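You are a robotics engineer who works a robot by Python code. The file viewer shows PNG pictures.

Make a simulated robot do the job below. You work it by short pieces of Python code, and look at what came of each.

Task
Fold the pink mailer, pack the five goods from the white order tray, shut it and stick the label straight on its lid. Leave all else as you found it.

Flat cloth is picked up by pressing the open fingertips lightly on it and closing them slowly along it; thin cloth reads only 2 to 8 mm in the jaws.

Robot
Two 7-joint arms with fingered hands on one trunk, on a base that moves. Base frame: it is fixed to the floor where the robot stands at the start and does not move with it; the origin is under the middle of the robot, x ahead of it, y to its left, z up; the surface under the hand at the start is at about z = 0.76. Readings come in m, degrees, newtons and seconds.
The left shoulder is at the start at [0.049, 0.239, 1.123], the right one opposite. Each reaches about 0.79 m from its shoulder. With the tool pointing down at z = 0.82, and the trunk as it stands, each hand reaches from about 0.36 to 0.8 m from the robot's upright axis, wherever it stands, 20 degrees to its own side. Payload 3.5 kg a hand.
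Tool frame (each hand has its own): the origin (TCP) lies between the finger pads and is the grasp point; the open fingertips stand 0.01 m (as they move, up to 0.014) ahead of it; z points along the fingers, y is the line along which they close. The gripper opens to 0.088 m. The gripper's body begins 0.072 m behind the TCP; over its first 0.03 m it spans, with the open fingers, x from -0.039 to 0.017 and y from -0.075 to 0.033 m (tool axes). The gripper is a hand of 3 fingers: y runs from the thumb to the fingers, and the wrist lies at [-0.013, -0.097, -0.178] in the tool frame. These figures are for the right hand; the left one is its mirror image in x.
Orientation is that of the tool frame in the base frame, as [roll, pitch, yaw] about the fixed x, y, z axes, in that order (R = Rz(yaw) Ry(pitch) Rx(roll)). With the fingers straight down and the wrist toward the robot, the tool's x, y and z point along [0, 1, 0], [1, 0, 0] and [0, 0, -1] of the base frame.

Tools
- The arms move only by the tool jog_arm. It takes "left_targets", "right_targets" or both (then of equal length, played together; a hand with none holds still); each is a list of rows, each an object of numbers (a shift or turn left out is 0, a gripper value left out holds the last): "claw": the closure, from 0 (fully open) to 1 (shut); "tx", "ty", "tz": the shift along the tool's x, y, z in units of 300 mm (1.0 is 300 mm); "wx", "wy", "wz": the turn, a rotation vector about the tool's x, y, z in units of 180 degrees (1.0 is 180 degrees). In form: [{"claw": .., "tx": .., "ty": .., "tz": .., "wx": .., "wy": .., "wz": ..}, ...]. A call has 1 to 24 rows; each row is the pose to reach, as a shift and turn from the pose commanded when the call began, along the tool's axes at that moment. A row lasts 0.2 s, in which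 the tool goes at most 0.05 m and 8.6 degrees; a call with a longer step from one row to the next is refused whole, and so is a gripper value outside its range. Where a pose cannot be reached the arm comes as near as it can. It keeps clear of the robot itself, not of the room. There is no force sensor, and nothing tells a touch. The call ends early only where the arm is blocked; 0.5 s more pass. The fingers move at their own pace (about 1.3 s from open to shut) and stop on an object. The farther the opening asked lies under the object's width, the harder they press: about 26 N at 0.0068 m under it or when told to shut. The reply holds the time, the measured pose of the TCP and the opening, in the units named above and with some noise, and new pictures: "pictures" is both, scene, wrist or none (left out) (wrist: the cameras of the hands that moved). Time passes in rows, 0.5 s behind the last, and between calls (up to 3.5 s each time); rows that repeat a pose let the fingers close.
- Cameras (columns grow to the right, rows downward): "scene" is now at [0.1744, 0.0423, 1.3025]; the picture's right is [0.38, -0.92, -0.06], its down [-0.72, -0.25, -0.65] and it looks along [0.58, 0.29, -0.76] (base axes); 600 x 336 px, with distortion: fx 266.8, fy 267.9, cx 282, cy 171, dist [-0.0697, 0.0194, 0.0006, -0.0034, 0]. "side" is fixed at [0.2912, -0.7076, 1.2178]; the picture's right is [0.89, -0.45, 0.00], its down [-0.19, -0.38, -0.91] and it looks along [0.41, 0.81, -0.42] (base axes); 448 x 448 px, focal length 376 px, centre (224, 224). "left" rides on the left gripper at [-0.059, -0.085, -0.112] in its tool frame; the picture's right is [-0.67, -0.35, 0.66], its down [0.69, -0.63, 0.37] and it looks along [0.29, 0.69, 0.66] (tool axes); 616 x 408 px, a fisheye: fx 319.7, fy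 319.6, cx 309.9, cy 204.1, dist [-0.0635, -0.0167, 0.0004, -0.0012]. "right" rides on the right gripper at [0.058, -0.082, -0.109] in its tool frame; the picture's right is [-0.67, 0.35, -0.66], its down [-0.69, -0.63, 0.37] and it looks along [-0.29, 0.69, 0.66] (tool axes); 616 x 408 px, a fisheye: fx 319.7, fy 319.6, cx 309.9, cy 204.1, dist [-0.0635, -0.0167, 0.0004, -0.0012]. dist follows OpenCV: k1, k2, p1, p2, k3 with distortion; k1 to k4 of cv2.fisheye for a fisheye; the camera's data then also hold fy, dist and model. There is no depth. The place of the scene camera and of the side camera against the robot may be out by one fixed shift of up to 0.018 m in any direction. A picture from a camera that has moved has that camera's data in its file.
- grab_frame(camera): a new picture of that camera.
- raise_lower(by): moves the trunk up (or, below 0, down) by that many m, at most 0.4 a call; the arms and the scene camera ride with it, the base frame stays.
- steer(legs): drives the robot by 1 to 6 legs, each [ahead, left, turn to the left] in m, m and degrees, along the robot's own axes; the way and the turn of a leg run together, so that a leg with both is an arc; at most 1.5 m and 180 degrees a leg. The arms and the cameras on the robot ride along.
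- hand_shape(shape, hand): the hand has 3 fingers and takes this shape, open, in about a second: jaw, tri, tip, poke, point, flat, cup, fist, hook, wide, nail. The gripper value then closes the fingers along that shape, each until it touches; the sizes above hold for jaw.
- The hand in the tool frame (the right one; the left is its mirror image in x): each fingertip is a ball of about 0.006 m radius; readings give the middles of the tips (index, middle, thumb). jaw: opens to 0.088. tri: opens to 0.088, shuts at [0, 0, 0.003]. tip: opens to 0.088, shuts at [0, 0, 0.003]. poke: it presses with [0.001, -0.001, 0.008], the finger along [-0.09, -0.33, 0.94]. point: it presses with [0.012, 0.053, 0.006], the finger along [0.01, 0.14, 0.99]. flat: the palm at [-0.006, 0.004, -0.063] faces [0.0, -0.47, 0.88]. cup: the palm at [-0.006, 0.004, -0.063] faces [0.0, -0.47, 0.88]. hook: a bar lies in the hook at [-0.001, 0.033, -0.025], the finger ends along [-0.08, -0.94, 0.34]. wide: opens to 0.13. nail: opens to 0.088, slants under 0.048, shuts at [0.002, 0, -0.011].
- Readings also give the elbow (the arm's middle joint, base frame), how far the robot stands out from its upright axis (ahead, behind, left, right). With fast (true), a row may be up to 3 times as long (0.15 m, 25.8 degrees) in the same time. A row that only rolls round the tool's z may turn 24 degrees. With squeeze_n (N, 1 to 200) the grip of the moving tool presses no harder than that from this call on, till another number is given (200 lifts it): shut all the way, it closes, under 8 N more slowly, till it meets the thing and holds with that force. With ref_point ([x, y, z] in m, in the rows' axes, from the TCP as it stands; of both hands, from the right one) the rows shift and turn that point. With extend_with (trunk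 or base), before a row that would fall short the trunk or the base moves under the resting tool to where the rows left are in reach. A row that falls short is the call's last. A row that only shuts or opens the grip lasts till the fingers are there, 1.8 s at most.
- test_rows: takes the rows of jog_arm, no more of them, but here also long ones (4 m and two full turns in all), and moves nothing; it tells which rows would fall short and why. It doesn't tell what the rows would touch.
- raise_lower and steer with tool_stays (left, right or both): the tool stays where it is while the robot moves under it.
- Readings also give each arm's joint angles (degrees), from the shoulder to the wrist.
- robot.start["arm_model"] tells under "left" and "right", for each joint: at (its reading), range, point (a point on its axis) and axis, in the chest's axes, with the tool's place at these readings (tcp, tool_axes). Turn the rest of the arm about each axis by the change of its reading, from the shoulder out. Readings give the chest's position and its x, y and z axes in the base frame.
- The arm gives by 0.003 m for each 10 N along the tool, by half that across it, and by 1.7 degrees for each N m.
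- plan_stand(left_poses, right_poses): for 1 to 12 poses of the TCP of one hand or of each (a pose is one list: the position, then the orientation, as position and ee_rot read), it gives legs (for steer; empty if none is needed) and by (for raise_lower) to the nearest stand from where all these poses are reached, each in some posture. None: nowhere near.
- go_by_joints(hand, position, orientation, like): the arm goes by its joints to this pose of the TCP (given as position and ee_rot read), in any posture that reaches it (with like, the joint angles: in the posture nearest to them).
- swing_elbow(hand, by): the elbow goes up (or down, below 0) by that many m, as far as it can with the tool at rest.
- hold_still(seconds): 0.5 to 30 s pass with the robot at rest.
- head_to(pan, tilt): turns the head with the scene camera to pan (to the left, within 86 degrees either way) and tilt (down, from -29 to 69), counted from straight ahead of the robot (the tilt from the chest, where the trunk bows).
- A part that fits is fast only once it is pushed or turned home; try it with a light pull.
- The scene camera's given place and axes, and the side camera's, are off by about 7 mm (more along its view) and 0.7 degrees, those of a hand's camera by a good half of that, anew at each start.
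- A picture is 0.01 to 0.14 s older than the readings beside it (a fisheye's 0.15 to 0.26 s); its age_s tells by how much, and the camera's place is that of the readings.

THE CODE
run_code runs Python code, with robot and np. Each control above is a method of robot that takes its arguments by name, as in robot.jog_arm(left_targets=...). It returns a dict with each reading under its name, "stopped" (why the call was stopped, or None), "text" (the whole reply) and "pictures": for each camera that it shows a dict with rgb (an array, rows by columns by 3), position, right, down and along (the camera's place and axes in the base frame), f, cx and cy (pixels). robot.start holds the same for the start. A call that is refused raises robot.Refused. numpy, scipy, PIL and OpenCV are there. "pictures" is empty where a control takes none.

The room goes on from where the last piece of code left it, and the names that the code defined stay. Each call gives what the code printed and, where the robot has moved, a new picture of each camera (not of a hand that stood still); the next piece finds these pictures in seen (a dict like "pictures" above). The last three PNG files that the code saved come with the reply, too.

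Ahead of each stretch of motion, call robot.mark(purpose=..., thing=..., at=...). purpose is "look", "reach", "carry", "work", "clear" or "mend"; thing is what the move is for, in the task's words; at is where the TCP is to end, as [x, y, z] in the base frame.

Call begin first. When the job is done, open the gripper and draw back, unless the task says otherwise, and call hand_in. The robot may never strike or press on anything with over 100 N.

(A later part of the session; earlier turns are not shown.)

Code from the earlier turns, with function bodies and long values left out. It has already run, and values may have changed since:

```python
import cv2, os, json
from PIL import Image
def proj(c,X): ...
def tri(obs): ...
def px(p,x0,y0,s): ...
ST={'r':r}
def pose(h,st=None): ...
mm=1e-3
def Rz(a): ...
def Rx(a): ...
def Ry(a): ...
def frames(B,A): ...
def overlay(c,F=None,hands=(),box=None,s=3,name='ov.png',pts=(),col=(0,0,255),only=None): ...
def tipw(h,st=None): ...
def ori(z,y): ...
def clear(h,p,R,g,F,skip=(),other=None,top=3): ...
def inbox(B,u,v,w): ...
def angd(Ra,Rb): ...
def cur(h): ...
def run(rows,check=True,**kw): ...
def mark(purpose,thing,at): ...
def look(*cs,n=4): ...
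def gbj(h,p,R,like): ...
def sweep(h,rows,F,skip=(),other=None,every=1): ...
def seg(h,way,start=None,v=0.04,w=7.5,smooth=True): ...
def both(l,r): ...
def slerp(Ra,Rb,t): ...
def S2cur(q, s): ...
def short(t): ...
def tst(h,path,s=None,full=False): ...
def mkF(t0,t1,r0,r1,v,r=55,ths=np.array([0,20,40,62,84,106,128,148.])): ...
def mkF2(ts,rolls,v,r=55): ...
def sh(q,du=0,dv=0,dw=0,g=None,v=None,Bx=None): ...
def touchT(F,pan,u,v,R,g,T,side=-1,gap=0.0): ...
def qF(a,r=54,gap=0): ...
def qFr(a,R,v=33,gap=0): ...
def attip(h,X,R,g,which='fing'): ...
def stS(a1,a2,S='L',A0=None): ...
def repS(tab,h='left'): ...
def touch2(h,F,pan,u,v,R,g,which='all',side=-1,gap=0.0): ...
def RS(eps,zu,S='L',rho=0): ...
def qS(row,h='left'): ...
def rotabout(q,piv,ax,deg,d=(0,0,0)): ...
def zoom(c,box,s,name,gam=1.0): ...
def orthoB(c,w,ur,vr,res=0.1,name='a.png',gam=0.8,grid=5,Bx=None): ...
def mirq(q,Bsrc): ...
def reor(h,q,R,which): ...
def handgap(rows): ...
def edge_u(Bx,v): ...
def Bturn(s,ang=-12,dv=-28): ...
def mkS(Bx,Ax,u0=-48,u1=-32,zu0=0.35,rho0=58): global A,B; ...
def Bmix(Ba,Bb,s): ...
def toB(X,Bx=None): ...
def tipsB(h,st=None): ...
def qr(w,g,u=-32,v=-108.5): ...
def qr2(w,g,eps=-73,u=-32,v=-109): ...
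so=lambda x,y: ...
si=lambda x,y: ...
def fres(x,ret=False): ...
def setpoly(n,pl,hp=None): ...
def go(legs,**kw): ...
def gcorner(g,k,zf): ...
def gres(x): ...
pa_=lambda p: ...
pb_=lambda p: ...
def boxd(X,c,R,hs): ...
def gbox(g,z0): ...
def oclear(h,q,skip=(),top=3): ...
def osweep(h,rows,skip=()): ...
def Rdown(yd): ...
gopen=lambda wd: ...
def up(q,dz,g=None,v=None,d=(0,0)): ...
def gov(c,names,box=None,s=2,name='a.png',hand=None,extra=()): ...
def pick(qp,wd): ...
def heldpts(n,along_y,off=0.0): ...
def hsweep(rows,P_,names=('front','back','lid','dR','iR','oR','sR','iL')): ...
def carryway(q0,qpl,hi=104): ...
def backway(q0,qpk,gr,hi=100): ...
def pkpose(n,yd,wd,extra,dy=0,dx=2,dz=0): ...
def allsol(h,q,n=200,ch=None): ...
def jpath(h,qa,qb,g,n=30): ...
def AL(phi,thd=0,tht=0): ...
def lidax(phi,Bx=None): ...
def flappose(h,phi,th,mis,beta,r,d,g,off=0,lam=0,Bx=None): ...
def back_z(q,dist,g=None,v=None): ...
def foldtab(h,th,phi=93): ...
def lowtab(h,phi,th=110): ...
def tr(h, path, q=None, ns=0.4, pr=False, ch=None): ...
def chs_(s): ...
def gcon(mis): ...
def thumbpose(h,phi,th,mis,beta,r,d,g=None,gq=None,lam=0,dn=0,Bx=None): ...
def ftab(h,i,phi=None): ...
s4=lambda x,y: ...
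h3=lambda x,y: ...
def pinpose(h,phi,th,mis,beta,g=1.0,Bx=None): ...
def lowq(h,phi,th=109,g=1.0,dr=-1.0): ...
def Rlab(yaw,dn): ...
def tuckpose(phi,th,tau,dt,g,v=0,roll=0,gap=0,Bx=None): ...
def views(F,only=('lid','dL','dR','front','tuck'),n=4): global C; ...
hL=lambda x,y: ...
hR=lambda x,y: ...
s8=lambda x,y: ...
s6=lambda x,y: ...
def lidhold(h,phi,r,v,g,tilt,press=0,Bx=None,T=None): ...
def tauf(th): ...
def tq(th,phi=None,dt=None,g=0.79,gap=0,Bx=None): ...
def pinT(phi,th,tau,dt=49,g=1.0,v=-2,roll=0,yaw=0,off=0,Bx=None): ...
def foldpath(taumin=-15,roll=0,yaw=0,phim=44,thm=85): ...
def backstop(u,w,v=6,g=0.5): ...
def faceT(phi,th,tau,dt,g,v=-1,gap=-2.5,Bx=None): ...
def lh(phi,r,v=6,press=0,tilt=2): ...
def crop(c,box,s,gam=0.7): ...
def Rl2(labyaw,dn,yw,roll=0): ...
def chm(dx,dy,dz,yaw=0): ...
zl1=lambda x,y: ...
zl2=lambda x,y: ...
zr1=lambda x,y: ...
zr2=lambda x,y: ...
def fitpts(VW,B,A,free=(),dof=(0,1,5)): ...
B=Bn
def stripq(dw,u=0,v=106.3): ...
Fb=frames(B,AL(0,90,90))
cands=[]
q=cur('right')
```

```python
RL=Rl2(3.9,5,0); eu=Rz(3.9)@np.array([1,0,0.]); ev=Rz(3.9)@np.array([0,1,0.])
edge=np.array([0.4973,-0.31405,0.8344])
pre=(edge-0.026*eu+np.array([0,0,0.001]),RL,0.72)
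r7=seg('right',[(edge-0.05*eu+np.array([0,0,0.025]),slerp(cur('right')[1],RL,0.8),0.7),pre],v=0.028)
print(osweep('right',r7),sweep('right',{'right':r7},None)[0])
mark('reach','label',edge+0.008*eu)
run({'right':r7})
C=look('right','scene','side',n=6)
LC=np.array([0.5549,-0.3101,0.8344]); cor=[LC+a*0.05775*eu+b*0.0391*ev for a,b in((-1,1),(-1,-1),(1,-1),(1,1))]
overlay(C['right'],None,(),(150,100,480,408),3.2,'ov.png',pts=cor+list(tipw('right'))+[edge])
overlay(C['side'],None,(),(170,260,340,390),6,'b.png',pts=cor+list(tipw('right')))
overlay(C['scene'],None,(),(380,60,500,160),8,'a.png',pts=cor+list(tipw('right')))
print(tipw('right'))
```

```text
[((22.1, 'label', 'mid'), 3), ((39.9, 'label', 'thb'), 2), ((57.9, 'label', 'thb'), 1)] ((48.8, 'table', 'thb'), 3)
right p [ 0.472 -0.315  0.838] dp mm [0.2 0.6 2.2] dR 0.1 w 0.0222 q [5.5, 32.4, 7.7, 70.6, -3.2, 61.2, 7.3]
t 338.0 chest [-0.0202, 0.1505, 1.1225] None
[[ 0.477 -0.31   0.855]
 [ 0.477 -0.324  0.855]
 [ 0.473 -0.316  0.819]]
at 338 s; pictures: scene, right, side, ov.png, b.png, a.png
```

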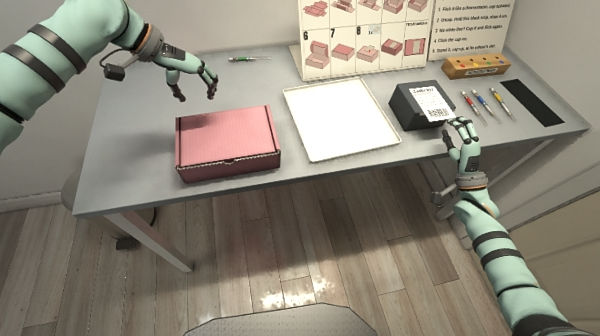

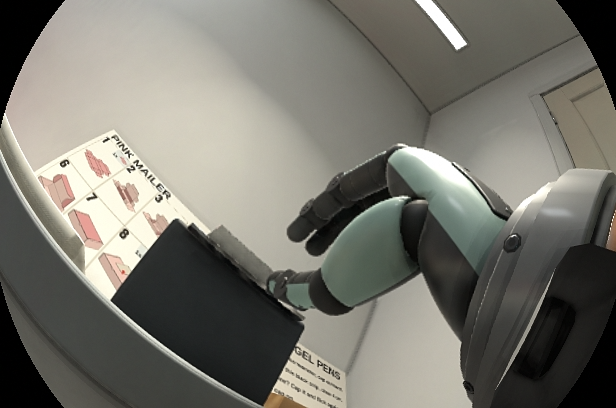

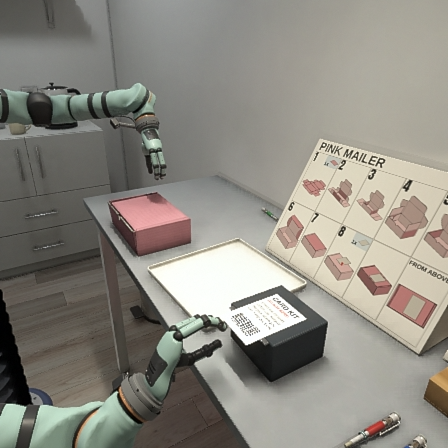

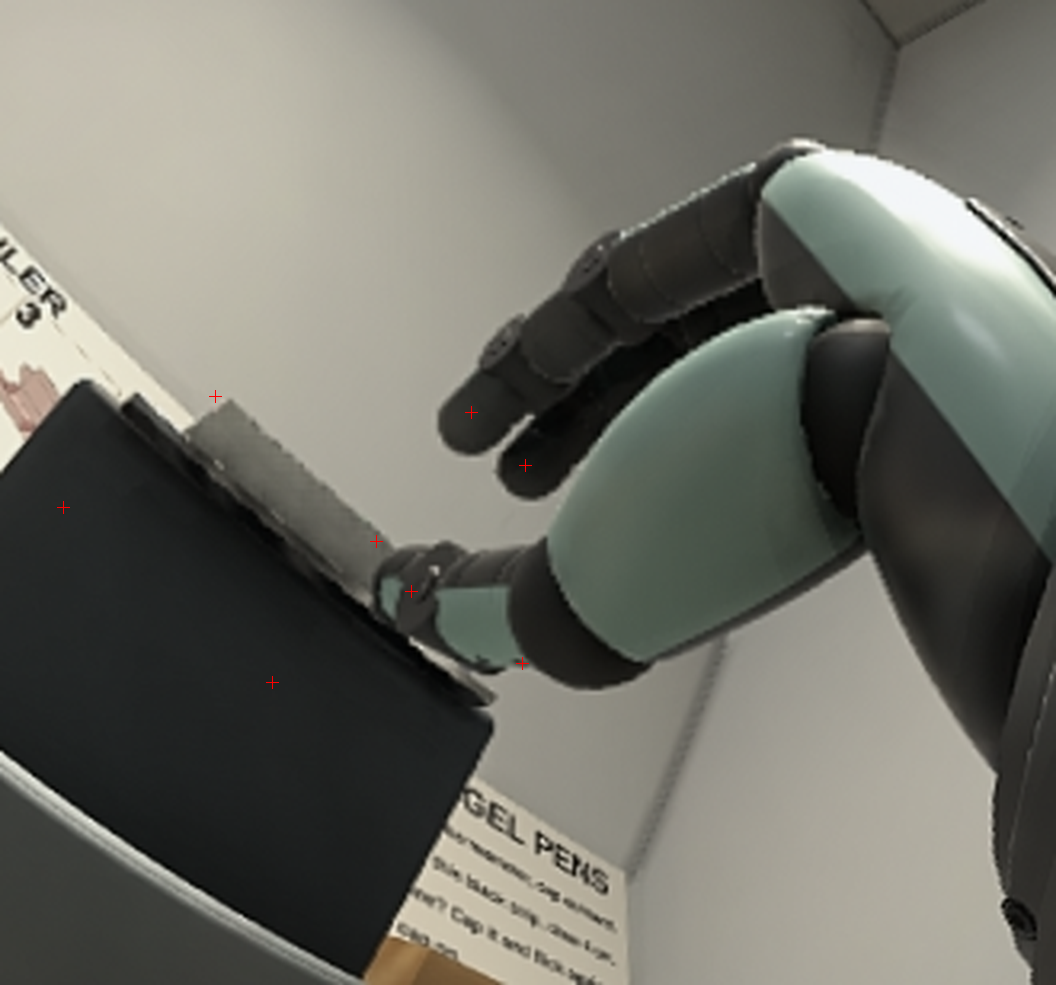

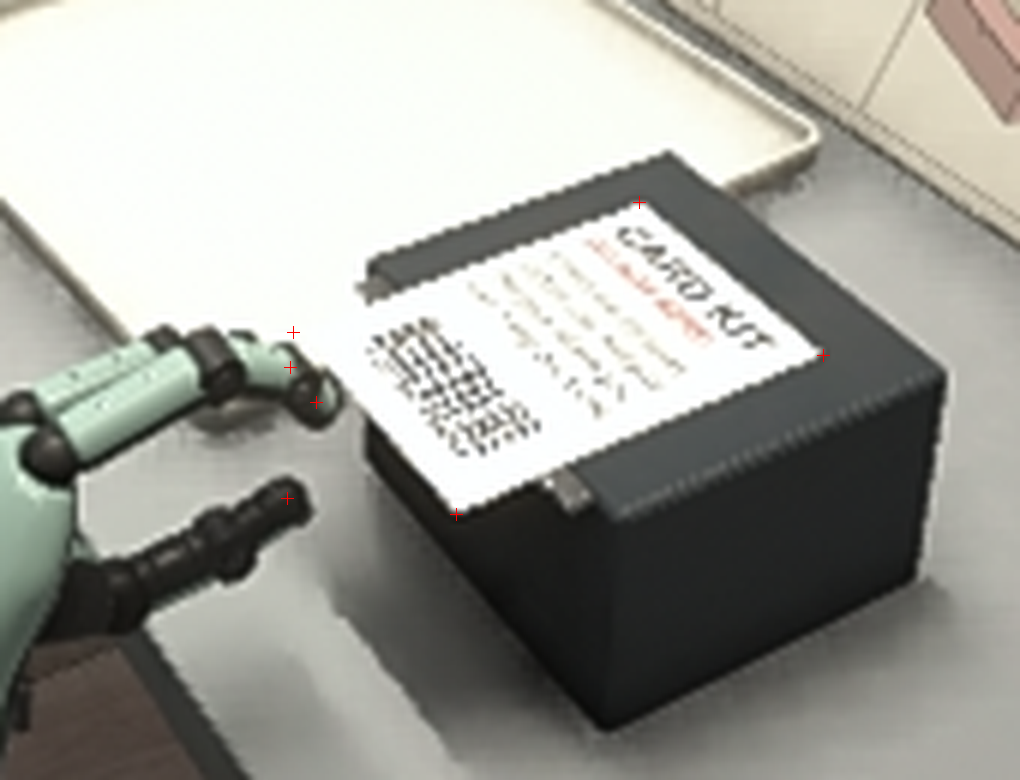

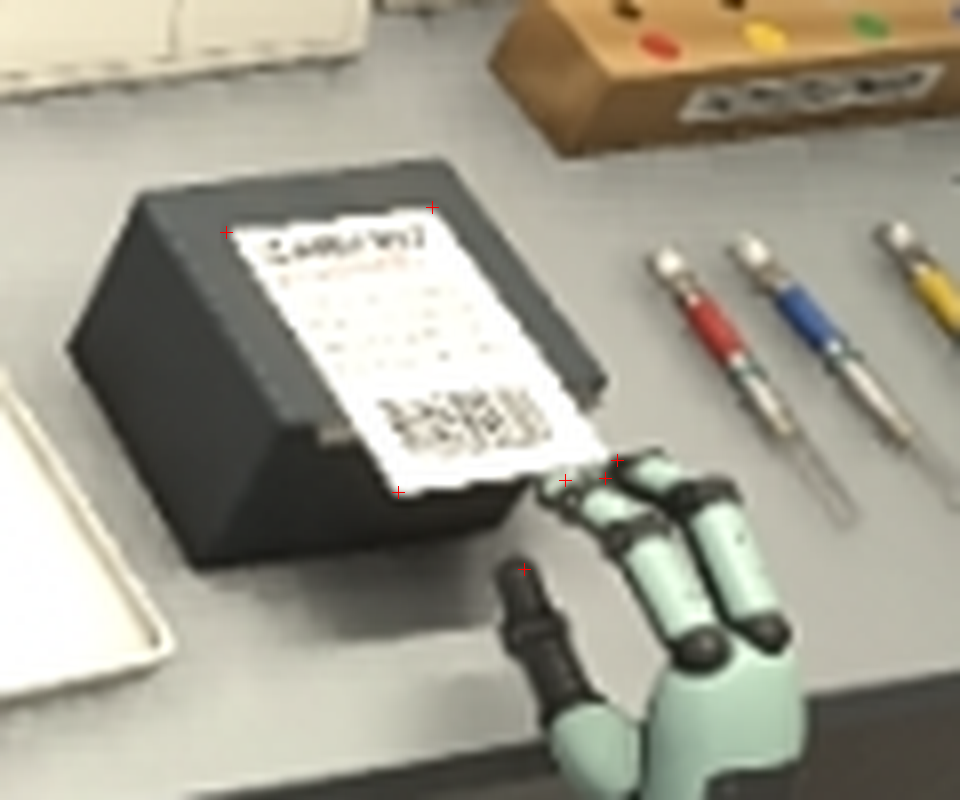

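```python
X,e=tri([(C['right'],px((231,399),150,100,3.2)),(C['scene'],px((397,492),380,60,8))]); print(X,e,(X-cor[0])/mm)
X2,e=tri([(C['side'],px((456,515),170,260,6)),(C['scene'],px((615,462),380,60,8))]); print(X2,e,(X2-cor[1])/mm)
```

```text
[ 0.495 -0.276  0.835] [array([-2.7, -0.3]), array([ 0.7, -0.1])] [-0.054 -1.109  0.711]
[ 0.5   -0.352  0.834] [array([-0.,  0.]), array([-0., -0.])] [ 0.045  0.571 -0.721]
at 338 s; pictures: none, as the robot has not moved
```

```python
qP=(edge+0.008*eu+np.array([0,0,-0.0003])+0.001*ev,RL,0.8)
r8=seg('right',[qP],v=0.012)+[(qP[0],RL,0.82),(qP[0],RL,1.0),(qP[0],RL,1.0)]
mark('reach','label',qP[0])
run({'right':r8},squeeze_n=15)
C=look('right','scene','side',n=6)
overlay(C['right'],None,(),(100,100,480,408),2.8,'ov.png',pts=cor+list(tipw('right'))+[edge])
overlay(C['side'],None,(),(170,260,340,390),6,'b.png',pts=cor+list(tipw('right')))
print(tipw('right'),ST['r']['right_fingertips'])
```

```text
right p [ 0.506 -0.31   0.835] dp mm [1.3 2.4 0.4] dR 0.1 w 0.0 q [12.2, 32.3, 6.1, 63.5, -4.2, 62.0, 6.9]
t 340.9 chest [-0.0194, 0.1511, 1.1228] None
[[ 0.51  -0.309  0.838]
 [ 0.51  -0.319  0.839]
 [ 0.507 -0.31   0.831]] [[0.0006, 0.004, 0.0032], [-0.009, 0.0046, 0.003], [0.0003, -0.0037, 0.0011]]
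at 341 s; pictures: scene, right, side, ov.png, b.png
```

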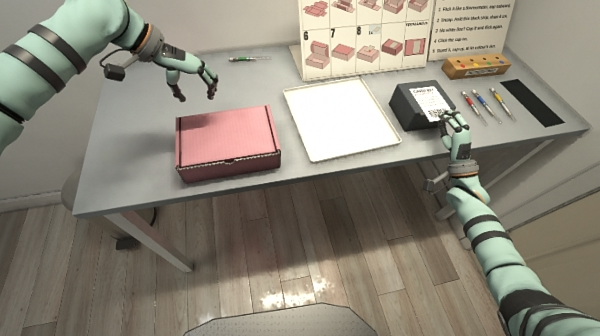

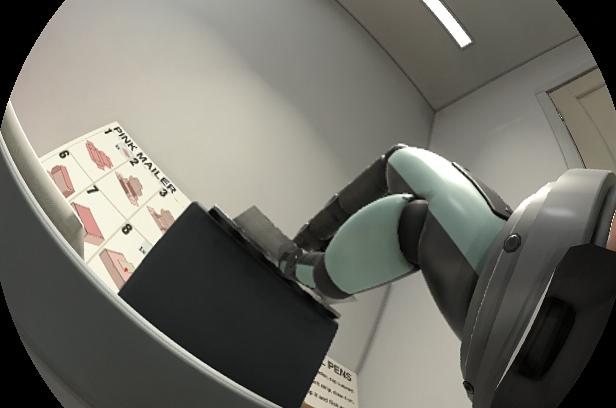

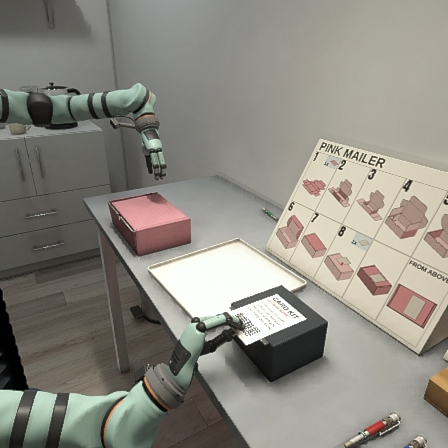

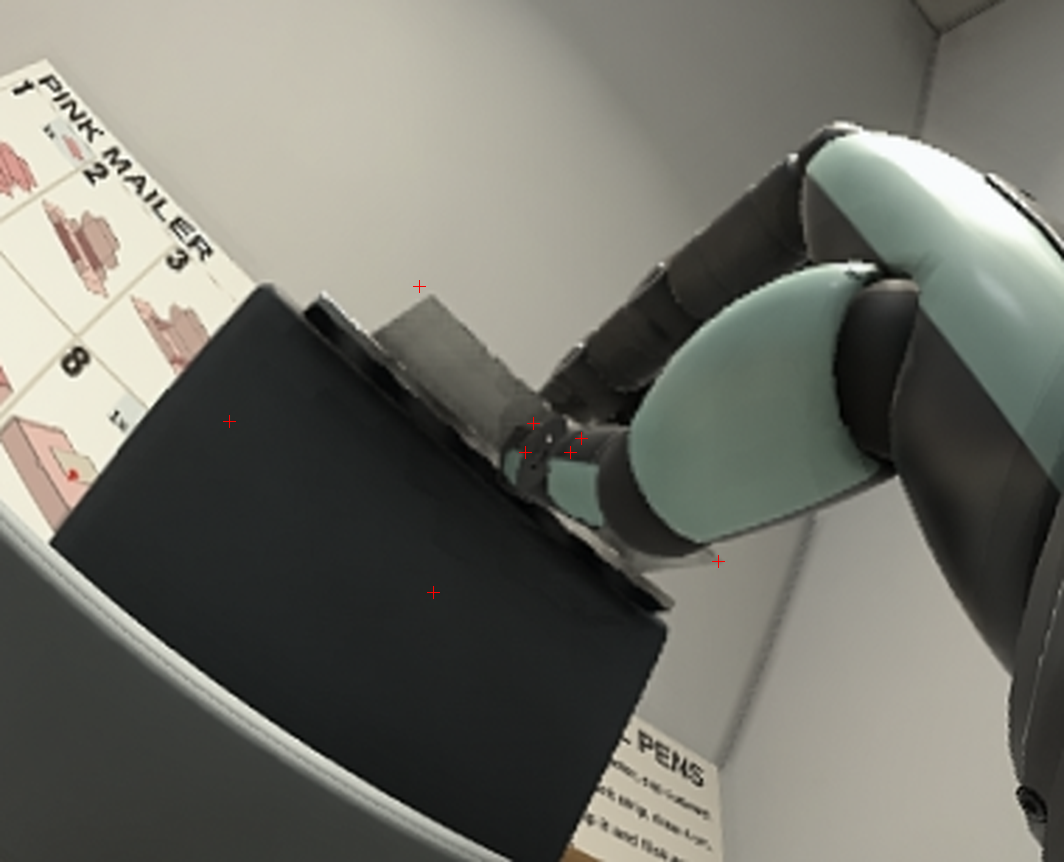

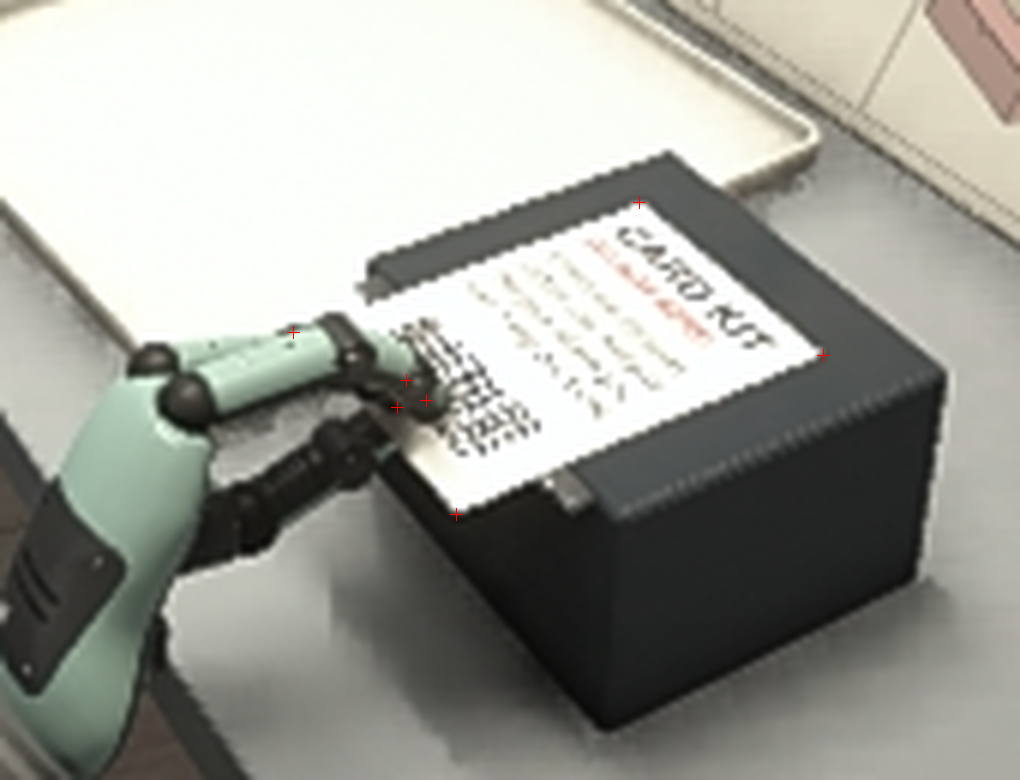

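```python
p,R=pose('right'); LT=(R.T@(LC-p),R.T@Rz(3.9)); print(LT[0]/mm)
q=cur('right')
r9=seg('right',[(q[0]-0.012*eu+np.array([0,0,0.004]),q[1],1.0,0.005),(q[0]-0.04*eu+np.array([0,0,0.022]),q[1],1.0,0.01)])
mark('carry','label',r9[-1][0])
run({'right':r9})
def labpred():
    p,R=pose('right'); c=p+R@LT[0]; Rr=R@LT[1]; return [c+Rr@np.array([a*0.05775,b*0.0391,0]) for a,b in((-1,1),(-1,-1),(1,-1),(1,1))]
C=look('right','scene','side',n=6)
overlay(C['right'],None,(),(100,100,480,408),2.8,'ov.png',pts=labpred())
overlay(C['side'],None,(),(170,260,340,390),6,'b.png',pts=labpred())
overlay(C['scene'],None,(),(380,60,500,160),8,'a.png',pts=labpred())
print(ST['r']['right_fingertips'])
```

```text
[-3.208  4.109 48.119]
right p [ 0.466 -0.315  0.856] dp mm [1.1 0.4 0. ] dR 0.2 w 0.0 q [3.0, 33.1, 9.1, 76.8, -1.0, 56.2, 8.9]
t 342.6 chest [-0.0202, 0.1502, 1.1223] None
[[0.0062, 0.0035, 0.003], [-0.009, 0.0046, 0.003], [0.0001, -0.0043, 0.002]]
at 343 s; pictures: scene, right, side, ov.png, b.png, a.png
```

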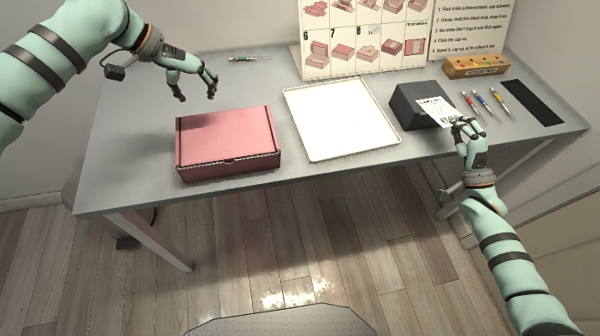

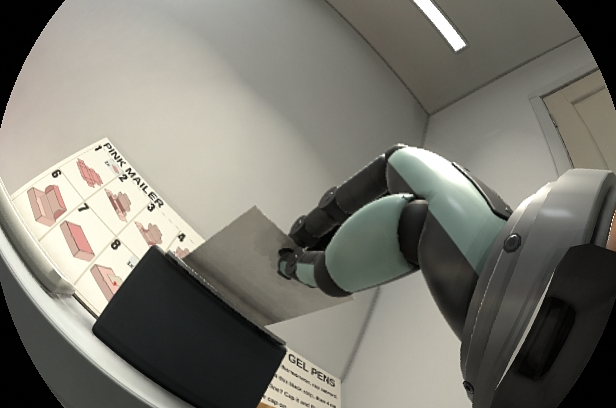

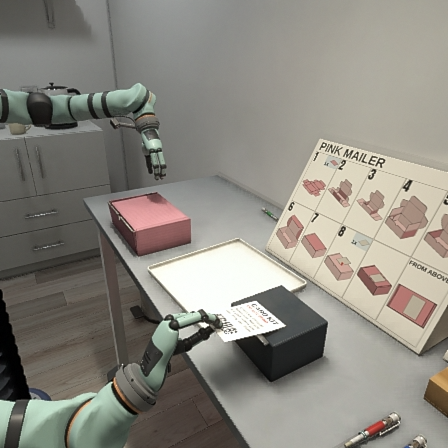

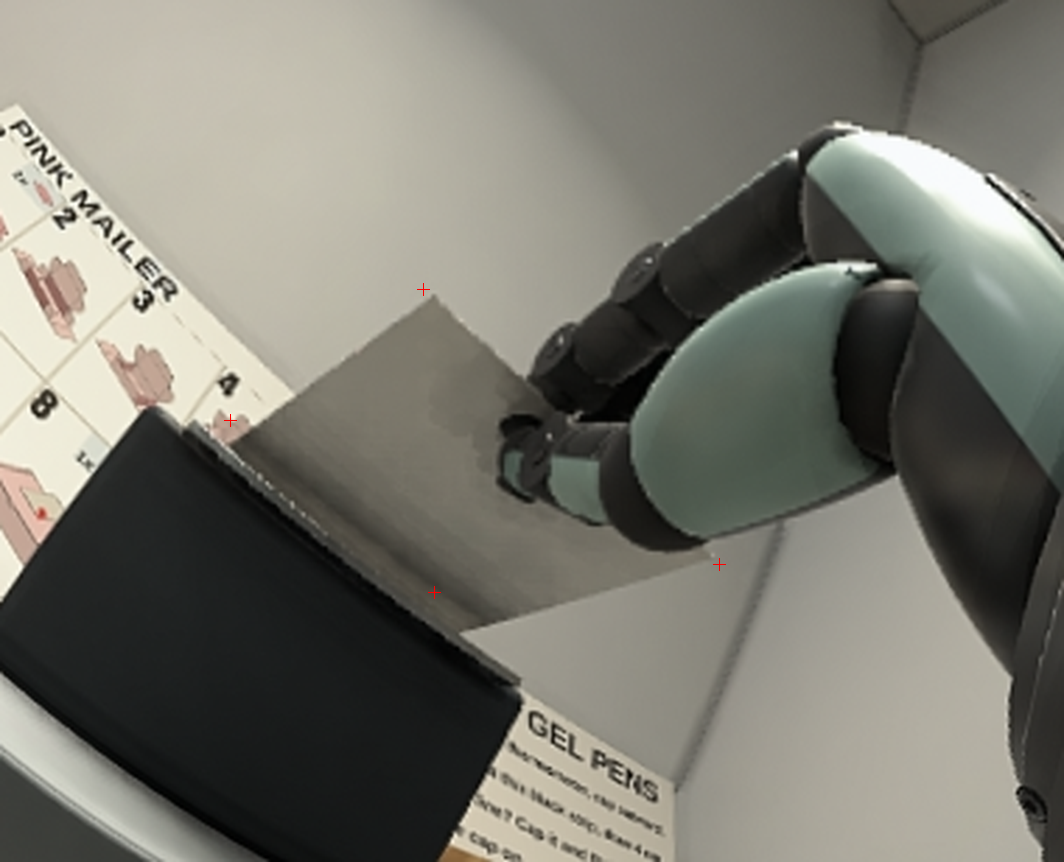

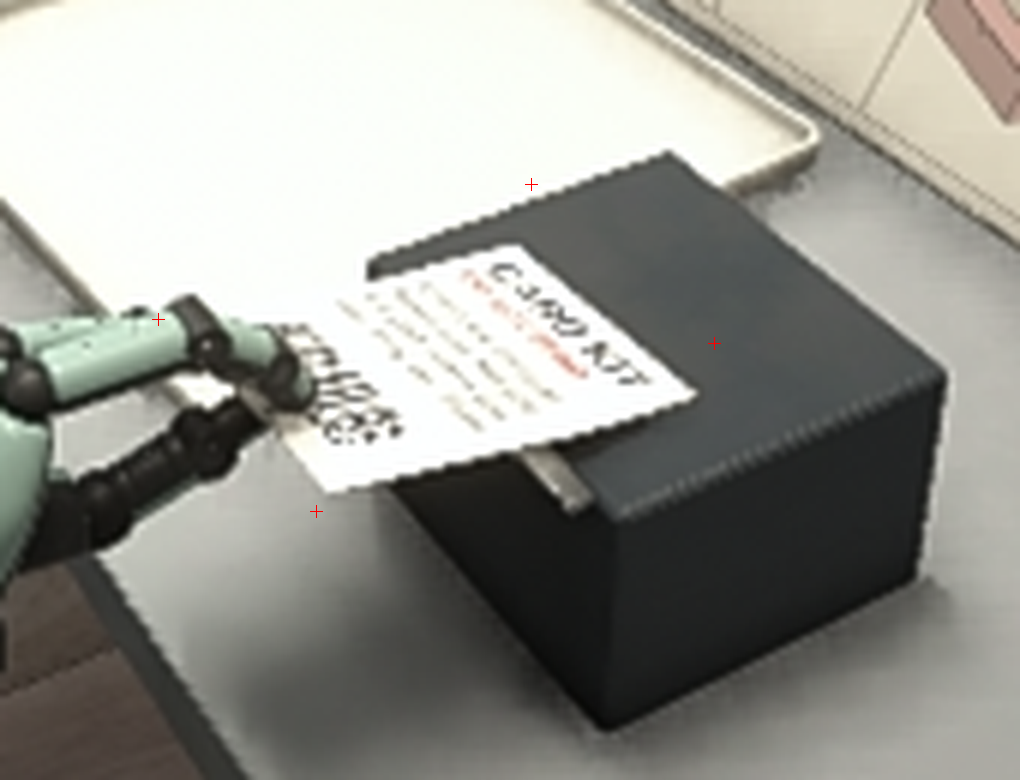

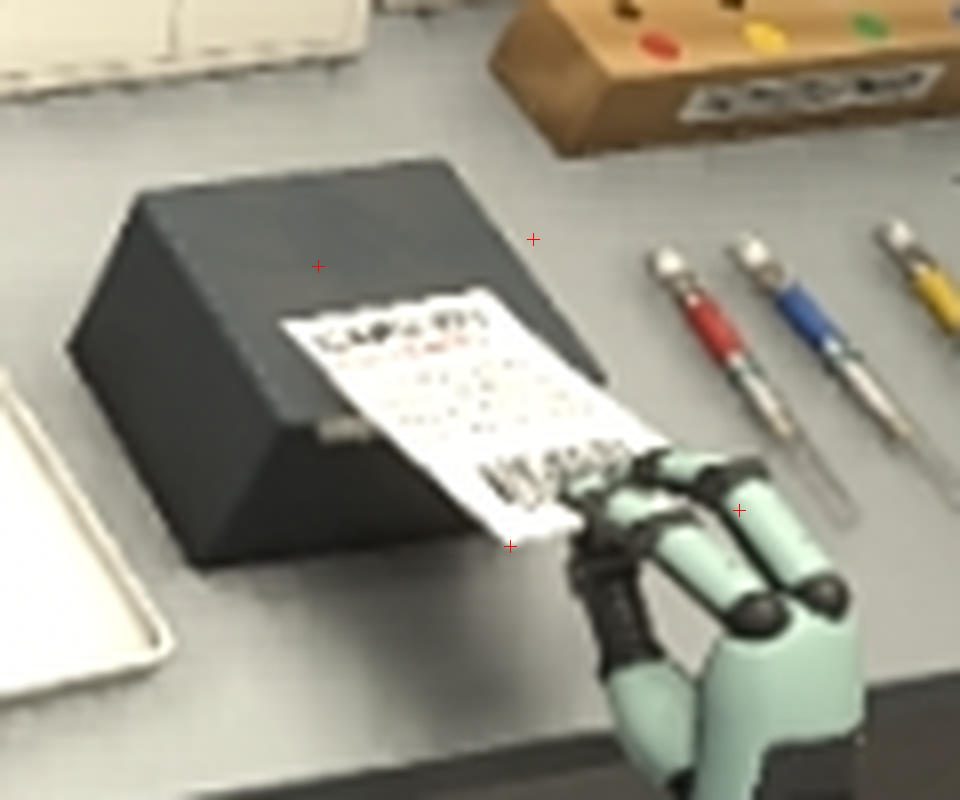

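```python
q=cur('right'); Rc=Rl2(4.0,0,0)
r10=seg('right',[(q[0]+np.array([-0.006,0.004,0.03]),slerp(q[1],Rc,0.6),1.0,0.015),(np.array([0.455,-0.26,0.905]),Rc,1.0,0.028),(np.array([0.46,0.03,0.90]),Rc,1.0,0.04)])
print(len(r10),osweep('right',r10,skip=('label',)),sweep('right',{'right':r10},Fb)[0],tr('right',[q]+r10))
mark('carry','label',inbox(B,-47,0,90))
run({'right':r10})
C=look('left','right','scene','side',n=6)
overlay(C['right'],None,(),(100,100,480,408),2.8,'ov.png',pts=labpred())
overlay(C['side'],None,(),(90,160,260,290),6,'b.png',pts=labpred())
overlay(C['scene'],None,(),(160,70,400,210),4.5,'a.png',pts=labpred())
print(ST['r']['right_fingertips'])
```

```text
12 [((66.0, 'disp', 'thb'), 0), ((74.3, 'disp', 'thb'), 1), ((82.6, 'disp', 'thb'), 2)] ((78.9, 'oR', 'thb'), 11) (array([  2.,  -4., -13., 100.,  -3.,  40., -27.]), np.float64(0.0), 19, array([ 0.  , -0.06,  0.82]))
right p [0.461 0.029 0.897] dp mm [ 0.6 -1.4 -3.1] dR 0.1 w 0.0 q [2.0, -2.6, -14.0, 100.4, -1.2, 40.8, -28.0]
t 346.2 chest [-0.0202, 0.1512, 1.1217] None
[[0.004, 0.0037, 0.0024], [-0.0085, 0.0032, 0.0029], [0.0012, -0.0044, 0.0016]]
at 346 s; pictures: scene, right, side, ov.png, b.png, a.png
```

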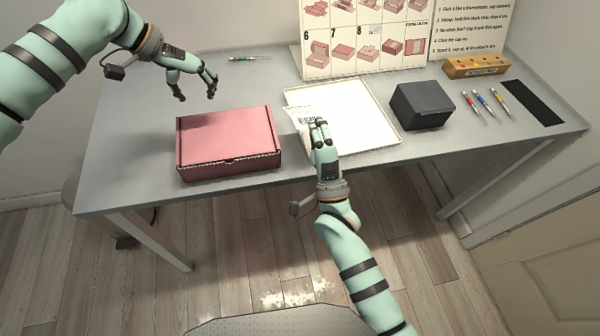

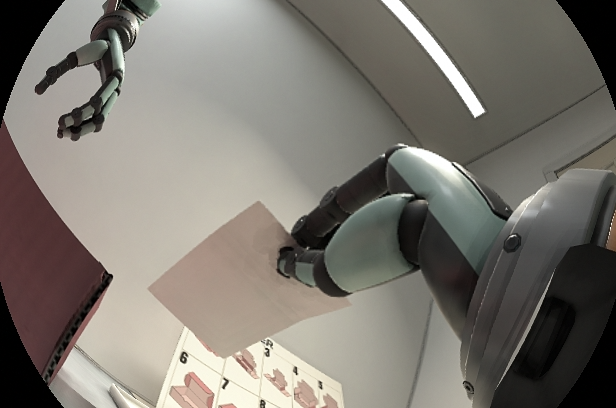

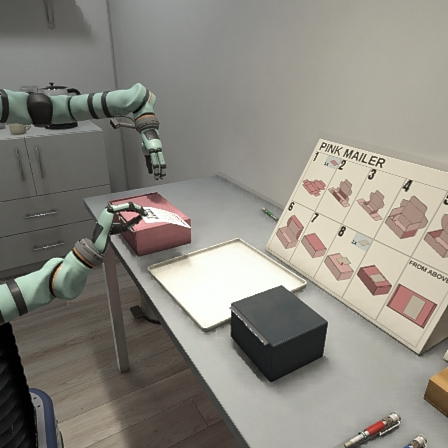

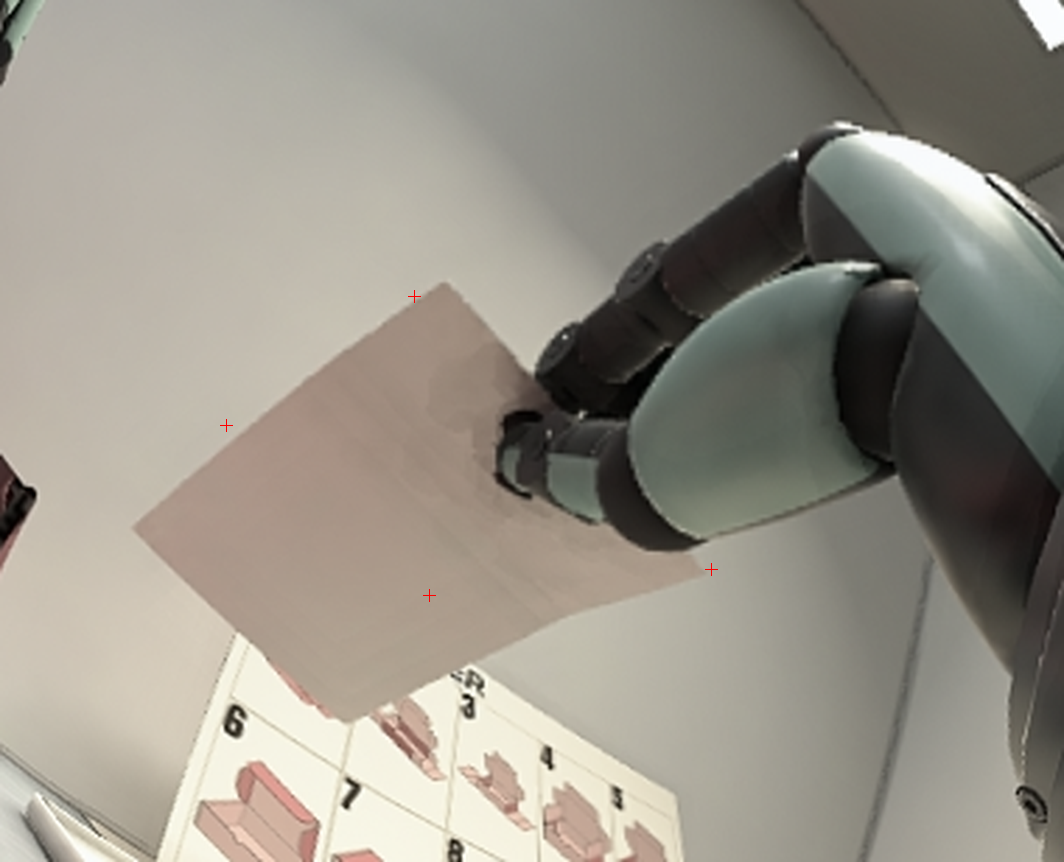

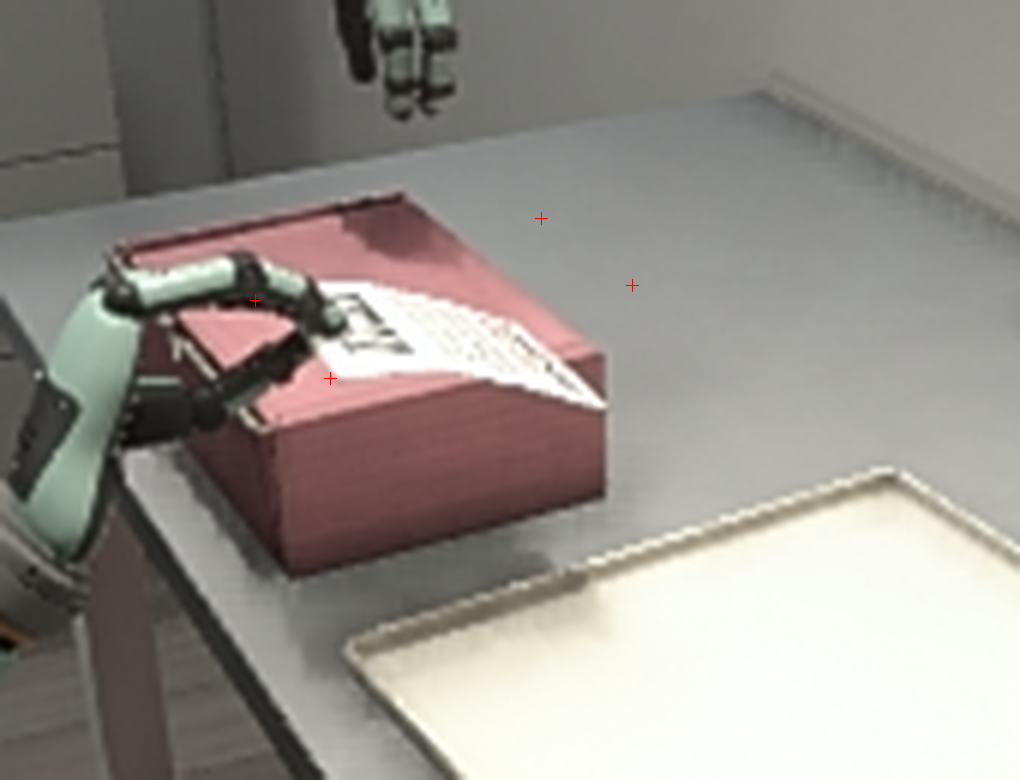

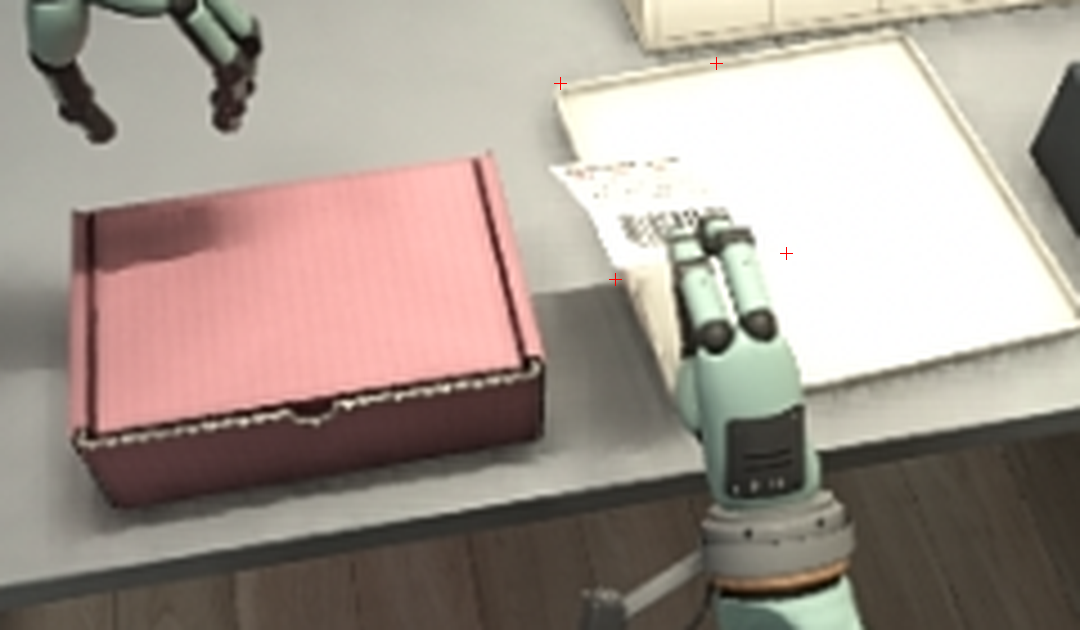

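```python
zr=lambda x,y:px((x,y),100,100,2.8); zs=lambda x,y:px((x,y),90,160,6); zc=lambda x,y:px((x,y),160,70,4.5)
p,R=pose('right'); LP={}
for n,o in {'nR':[(C['right'],zr(707,574)),(C['side'],zs(338,375))],'fR':[(C['right'],zr(343,721)),(C['side'],zs(605,406))],'fL':[(C['right'],zr(133,527)),(C['side'],zs(510,321)),(C['scene'],zc(551,166))],'nL':[(C['right'],zr(444,282)),(C['scene'],zc(617,270))],'h1R':[(C['right'],zr(562,619)),(C['side'],zs(437,369))]}.items():
    X,e=tri(o); LP[n]=X; print(n,X.round(4),'rel',((X-p)@Rz(4.0)/mm).round(1),e)
overlay(C['left'],None,(),(180,20,420,220),4.5,'ov.png',pts=list(LP.values()))
```

```text
nR [ 0.457 -0.015  0.897] rel [ -6.8 -43.6  -0.2] [array([ 0.1, -0.7]), array([0.1, 0.2])]
fR [0.56  0.002 0.856] rel [ 97.2 -33.7 -41.2] [array([ 0. , -0.7]), array([0.1, 0.2])]
fL [0.551 0.077 0.863] rel [ 94.   41.8 -34.1] [array([-0.2, -2.1]), array([0.5, 0.1]), array([0.3, 0.5])]
nL [0.449 0.062 0.902] rel [-9.7 34.5  5.3] [array([-2.2, -1.4]), array([0.6, 0. ])]
h1R [ 0.493 -0.009  0.889] rel [ 30.2 -39.9  -8.2] [array([ 0.1, -0.9]), array([0.1, 0.3])]
at 346 s; pictures: ov.png
```

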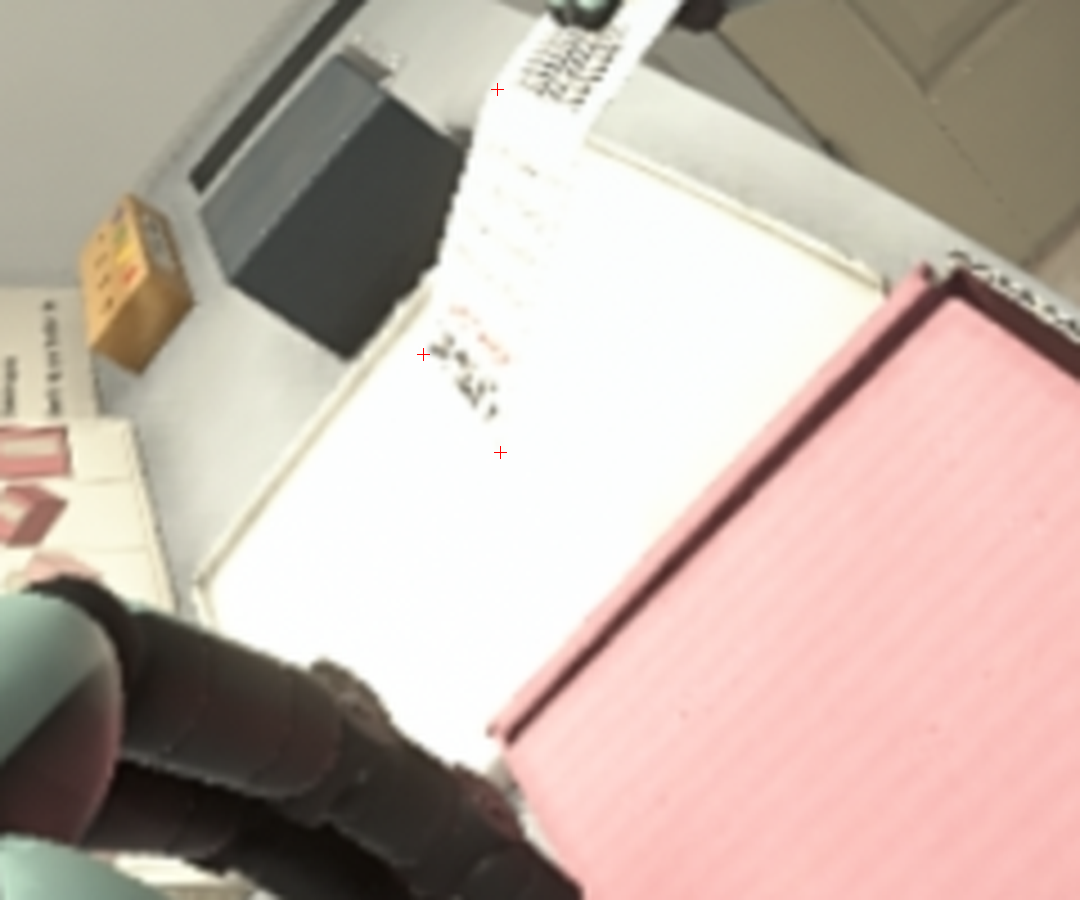

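```python
def topv(c,w,Bx=None,ur=(-95,95),vr=(-125,125),s=4):
    Bx=Bx or B; us=np.arange(ur[1],ur[0],-1/s); vs=np.arange(vr[1],vr[0],-1/s); U,V=np.meshgrid(us,vs,indexing='ij')
    X=Bx[0]+np.stack([U,V,np.full_like(U,w)],-1).reshape(-1,3)*mm@Bx[1].T; uv=proj(c,X).reshape(*U.shape,2).astype(np.float32)
    return cv2.remap(np.asarray(c['rgb']).astype(np.uint8),uv[...,0],uv[...,1],cv2.INTER_CUBIC)
def mk(im,lines,ur=(-95,95),vr=(-125,125),s=4,col=(0,0,255)):
    im=im.copy()
    for (u0,v0),(u1,v1) in lines: cv2.line(im,(int((vr[1]-v0)*s),int((ur[1]-u0)*s)),(int((vr[1]-v1)*s),int((ur[1]-u1)*s)),col,1)
    return im
def rect(u0,u1,v0,v1): return [((u0,v0),(u0,v1)),((u1,v0),(u1,v1)),((u0,v0),(u1,v0)),((u0,v1),(u1,v1))]
Image.fromarray(np.vstack([mk(topv(C[k],70),rect(-70.5,67.5,-100.2,100.2)) for k in('left','scene')])).save('z.png')
def Rh(dn,yw=-2.2,ro=-4.5): return B[1]@Ry(dn)@Rz(yw)@Rx(ro)@ori((1,0,0),(0,0,1))
q=cur('right'); hov=(inbox(B,-39,4.5,119),Rh(0),1.0); fin=(inbox(B,-47.8,4.5,87.5),Rh(15),1.0)
mid=(np.array([0.468,0.12,0.898]),slerp(q[1],hov[1],0.6),1.0)
print(tst('right',[mid,hov,fin]),tr('right',[q,mid,hov,fin]))
print(clear('right',fin[0],fin[1],1.03,frames(B,AL(0,90,90))))
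```

```text
OK (array([ 14., -14., -33.,  80.,  32.,  45., -78.]), np.float64(0.0), 8, array([0.06, 0.  , 0.83]))
[(4.9, 'lid', 'thb'), (5.0, 'tuck', 'thb'), (6.2, 'front', 'thb')]
at 346 s; pictures: scene, side, z.png
```

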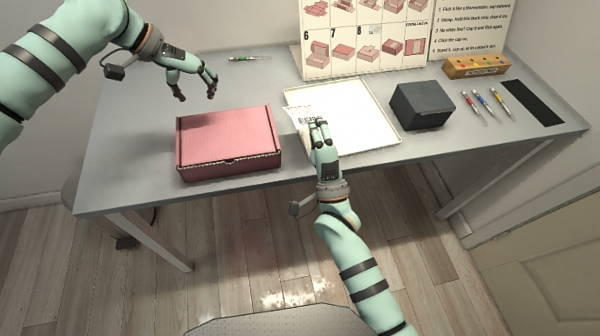

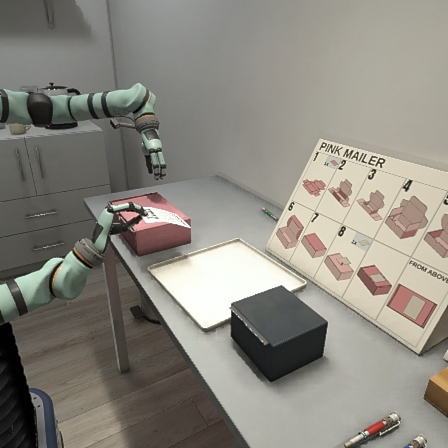

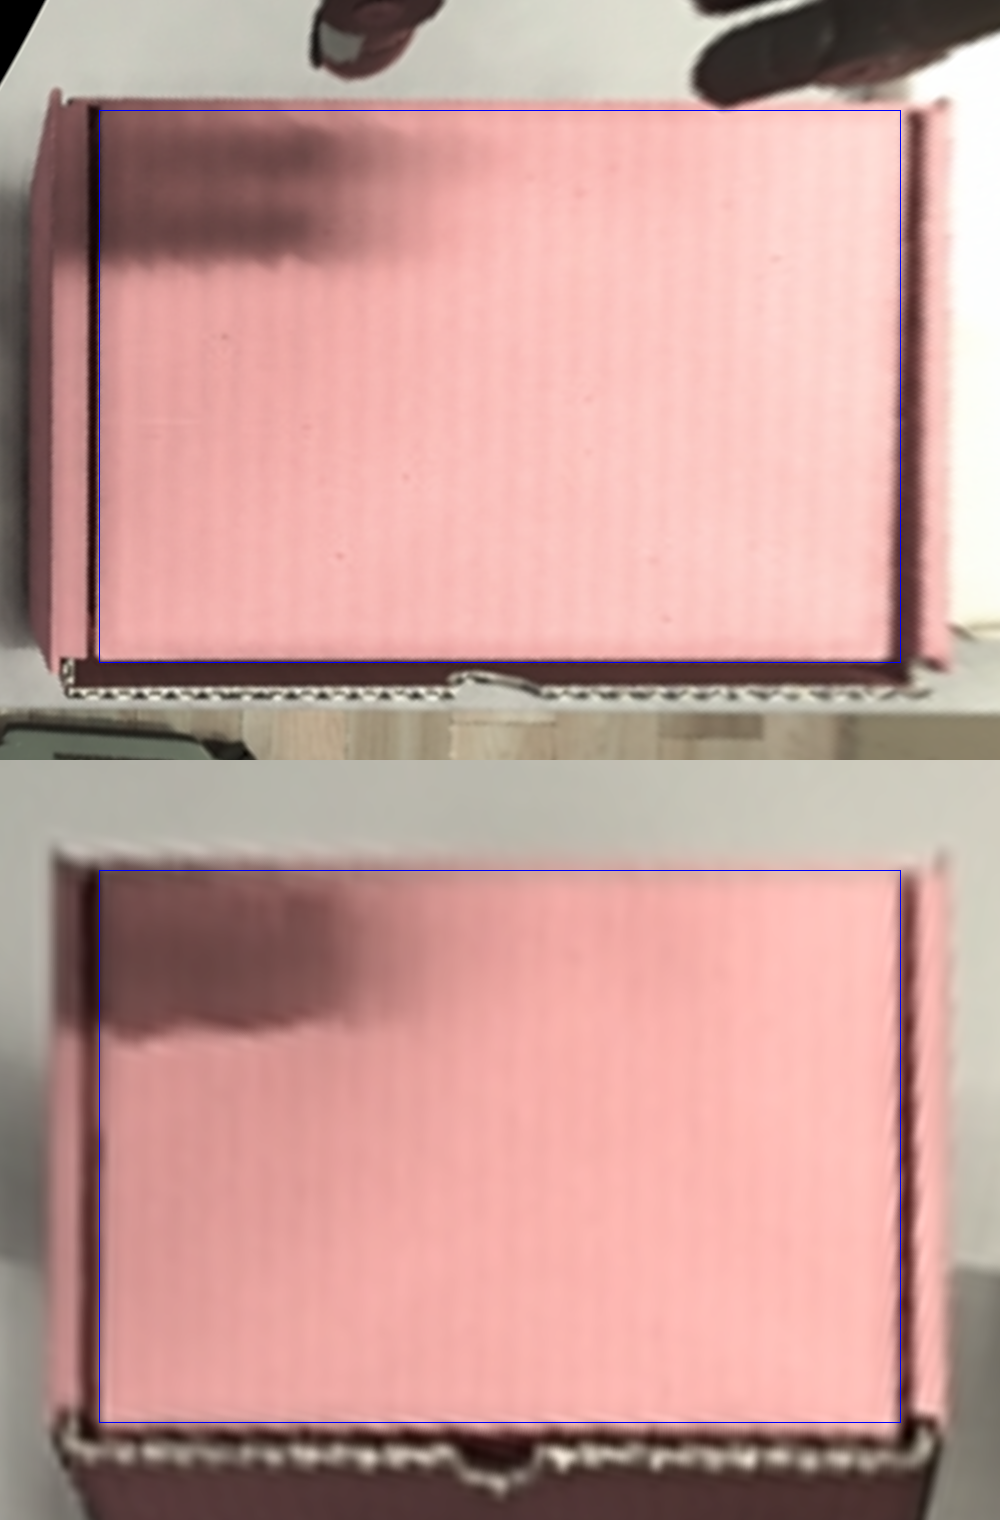

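```python
hov=(inbox(B,-38,4.5,120),Rh(0),1.0)
mid=(inbox(B,-48,-60,134),slerp(q[1],hov[1],0.9),1.0,0.035)
r11=seg('right',[mid,hov+(0.018,)])
print(len(r11),handgap(both([cur('left')],r11)))
mark('carry','label',hov[0])
run({'right':r11})
C=look('left','right','scene','side',n=8)
Image.fromarray(crop(C['left'],(280,0,616,330),3,1.0)).save('ov.png')
Image.fromarray(np.vstack([crop(C['side'],(95,170,205,245),9,1.0),crop(C['scene'],(170,95,280,175),9,1.0)])).save('b.png')
Image.fromarray(crop(C['right'],(100,150,400,408),3.4,0.7)).save('a.png')
```

```text
8 [166, 136, 111, 93, 80, 70, 65, 63]
right p [0.481 0.21  0.881] dp mm [-1.5 -1.3 -0.6] dR 0.2 w 0.0 q [43.0, 6.9, -68.3, 72.5, 52.9, 93.7, -99.3]
t 349.5 chest [-0.0198, 0.1524, 1.1244] None
at 349 s; pictures: scene, right, side, ov.png, b.png, a.png
```

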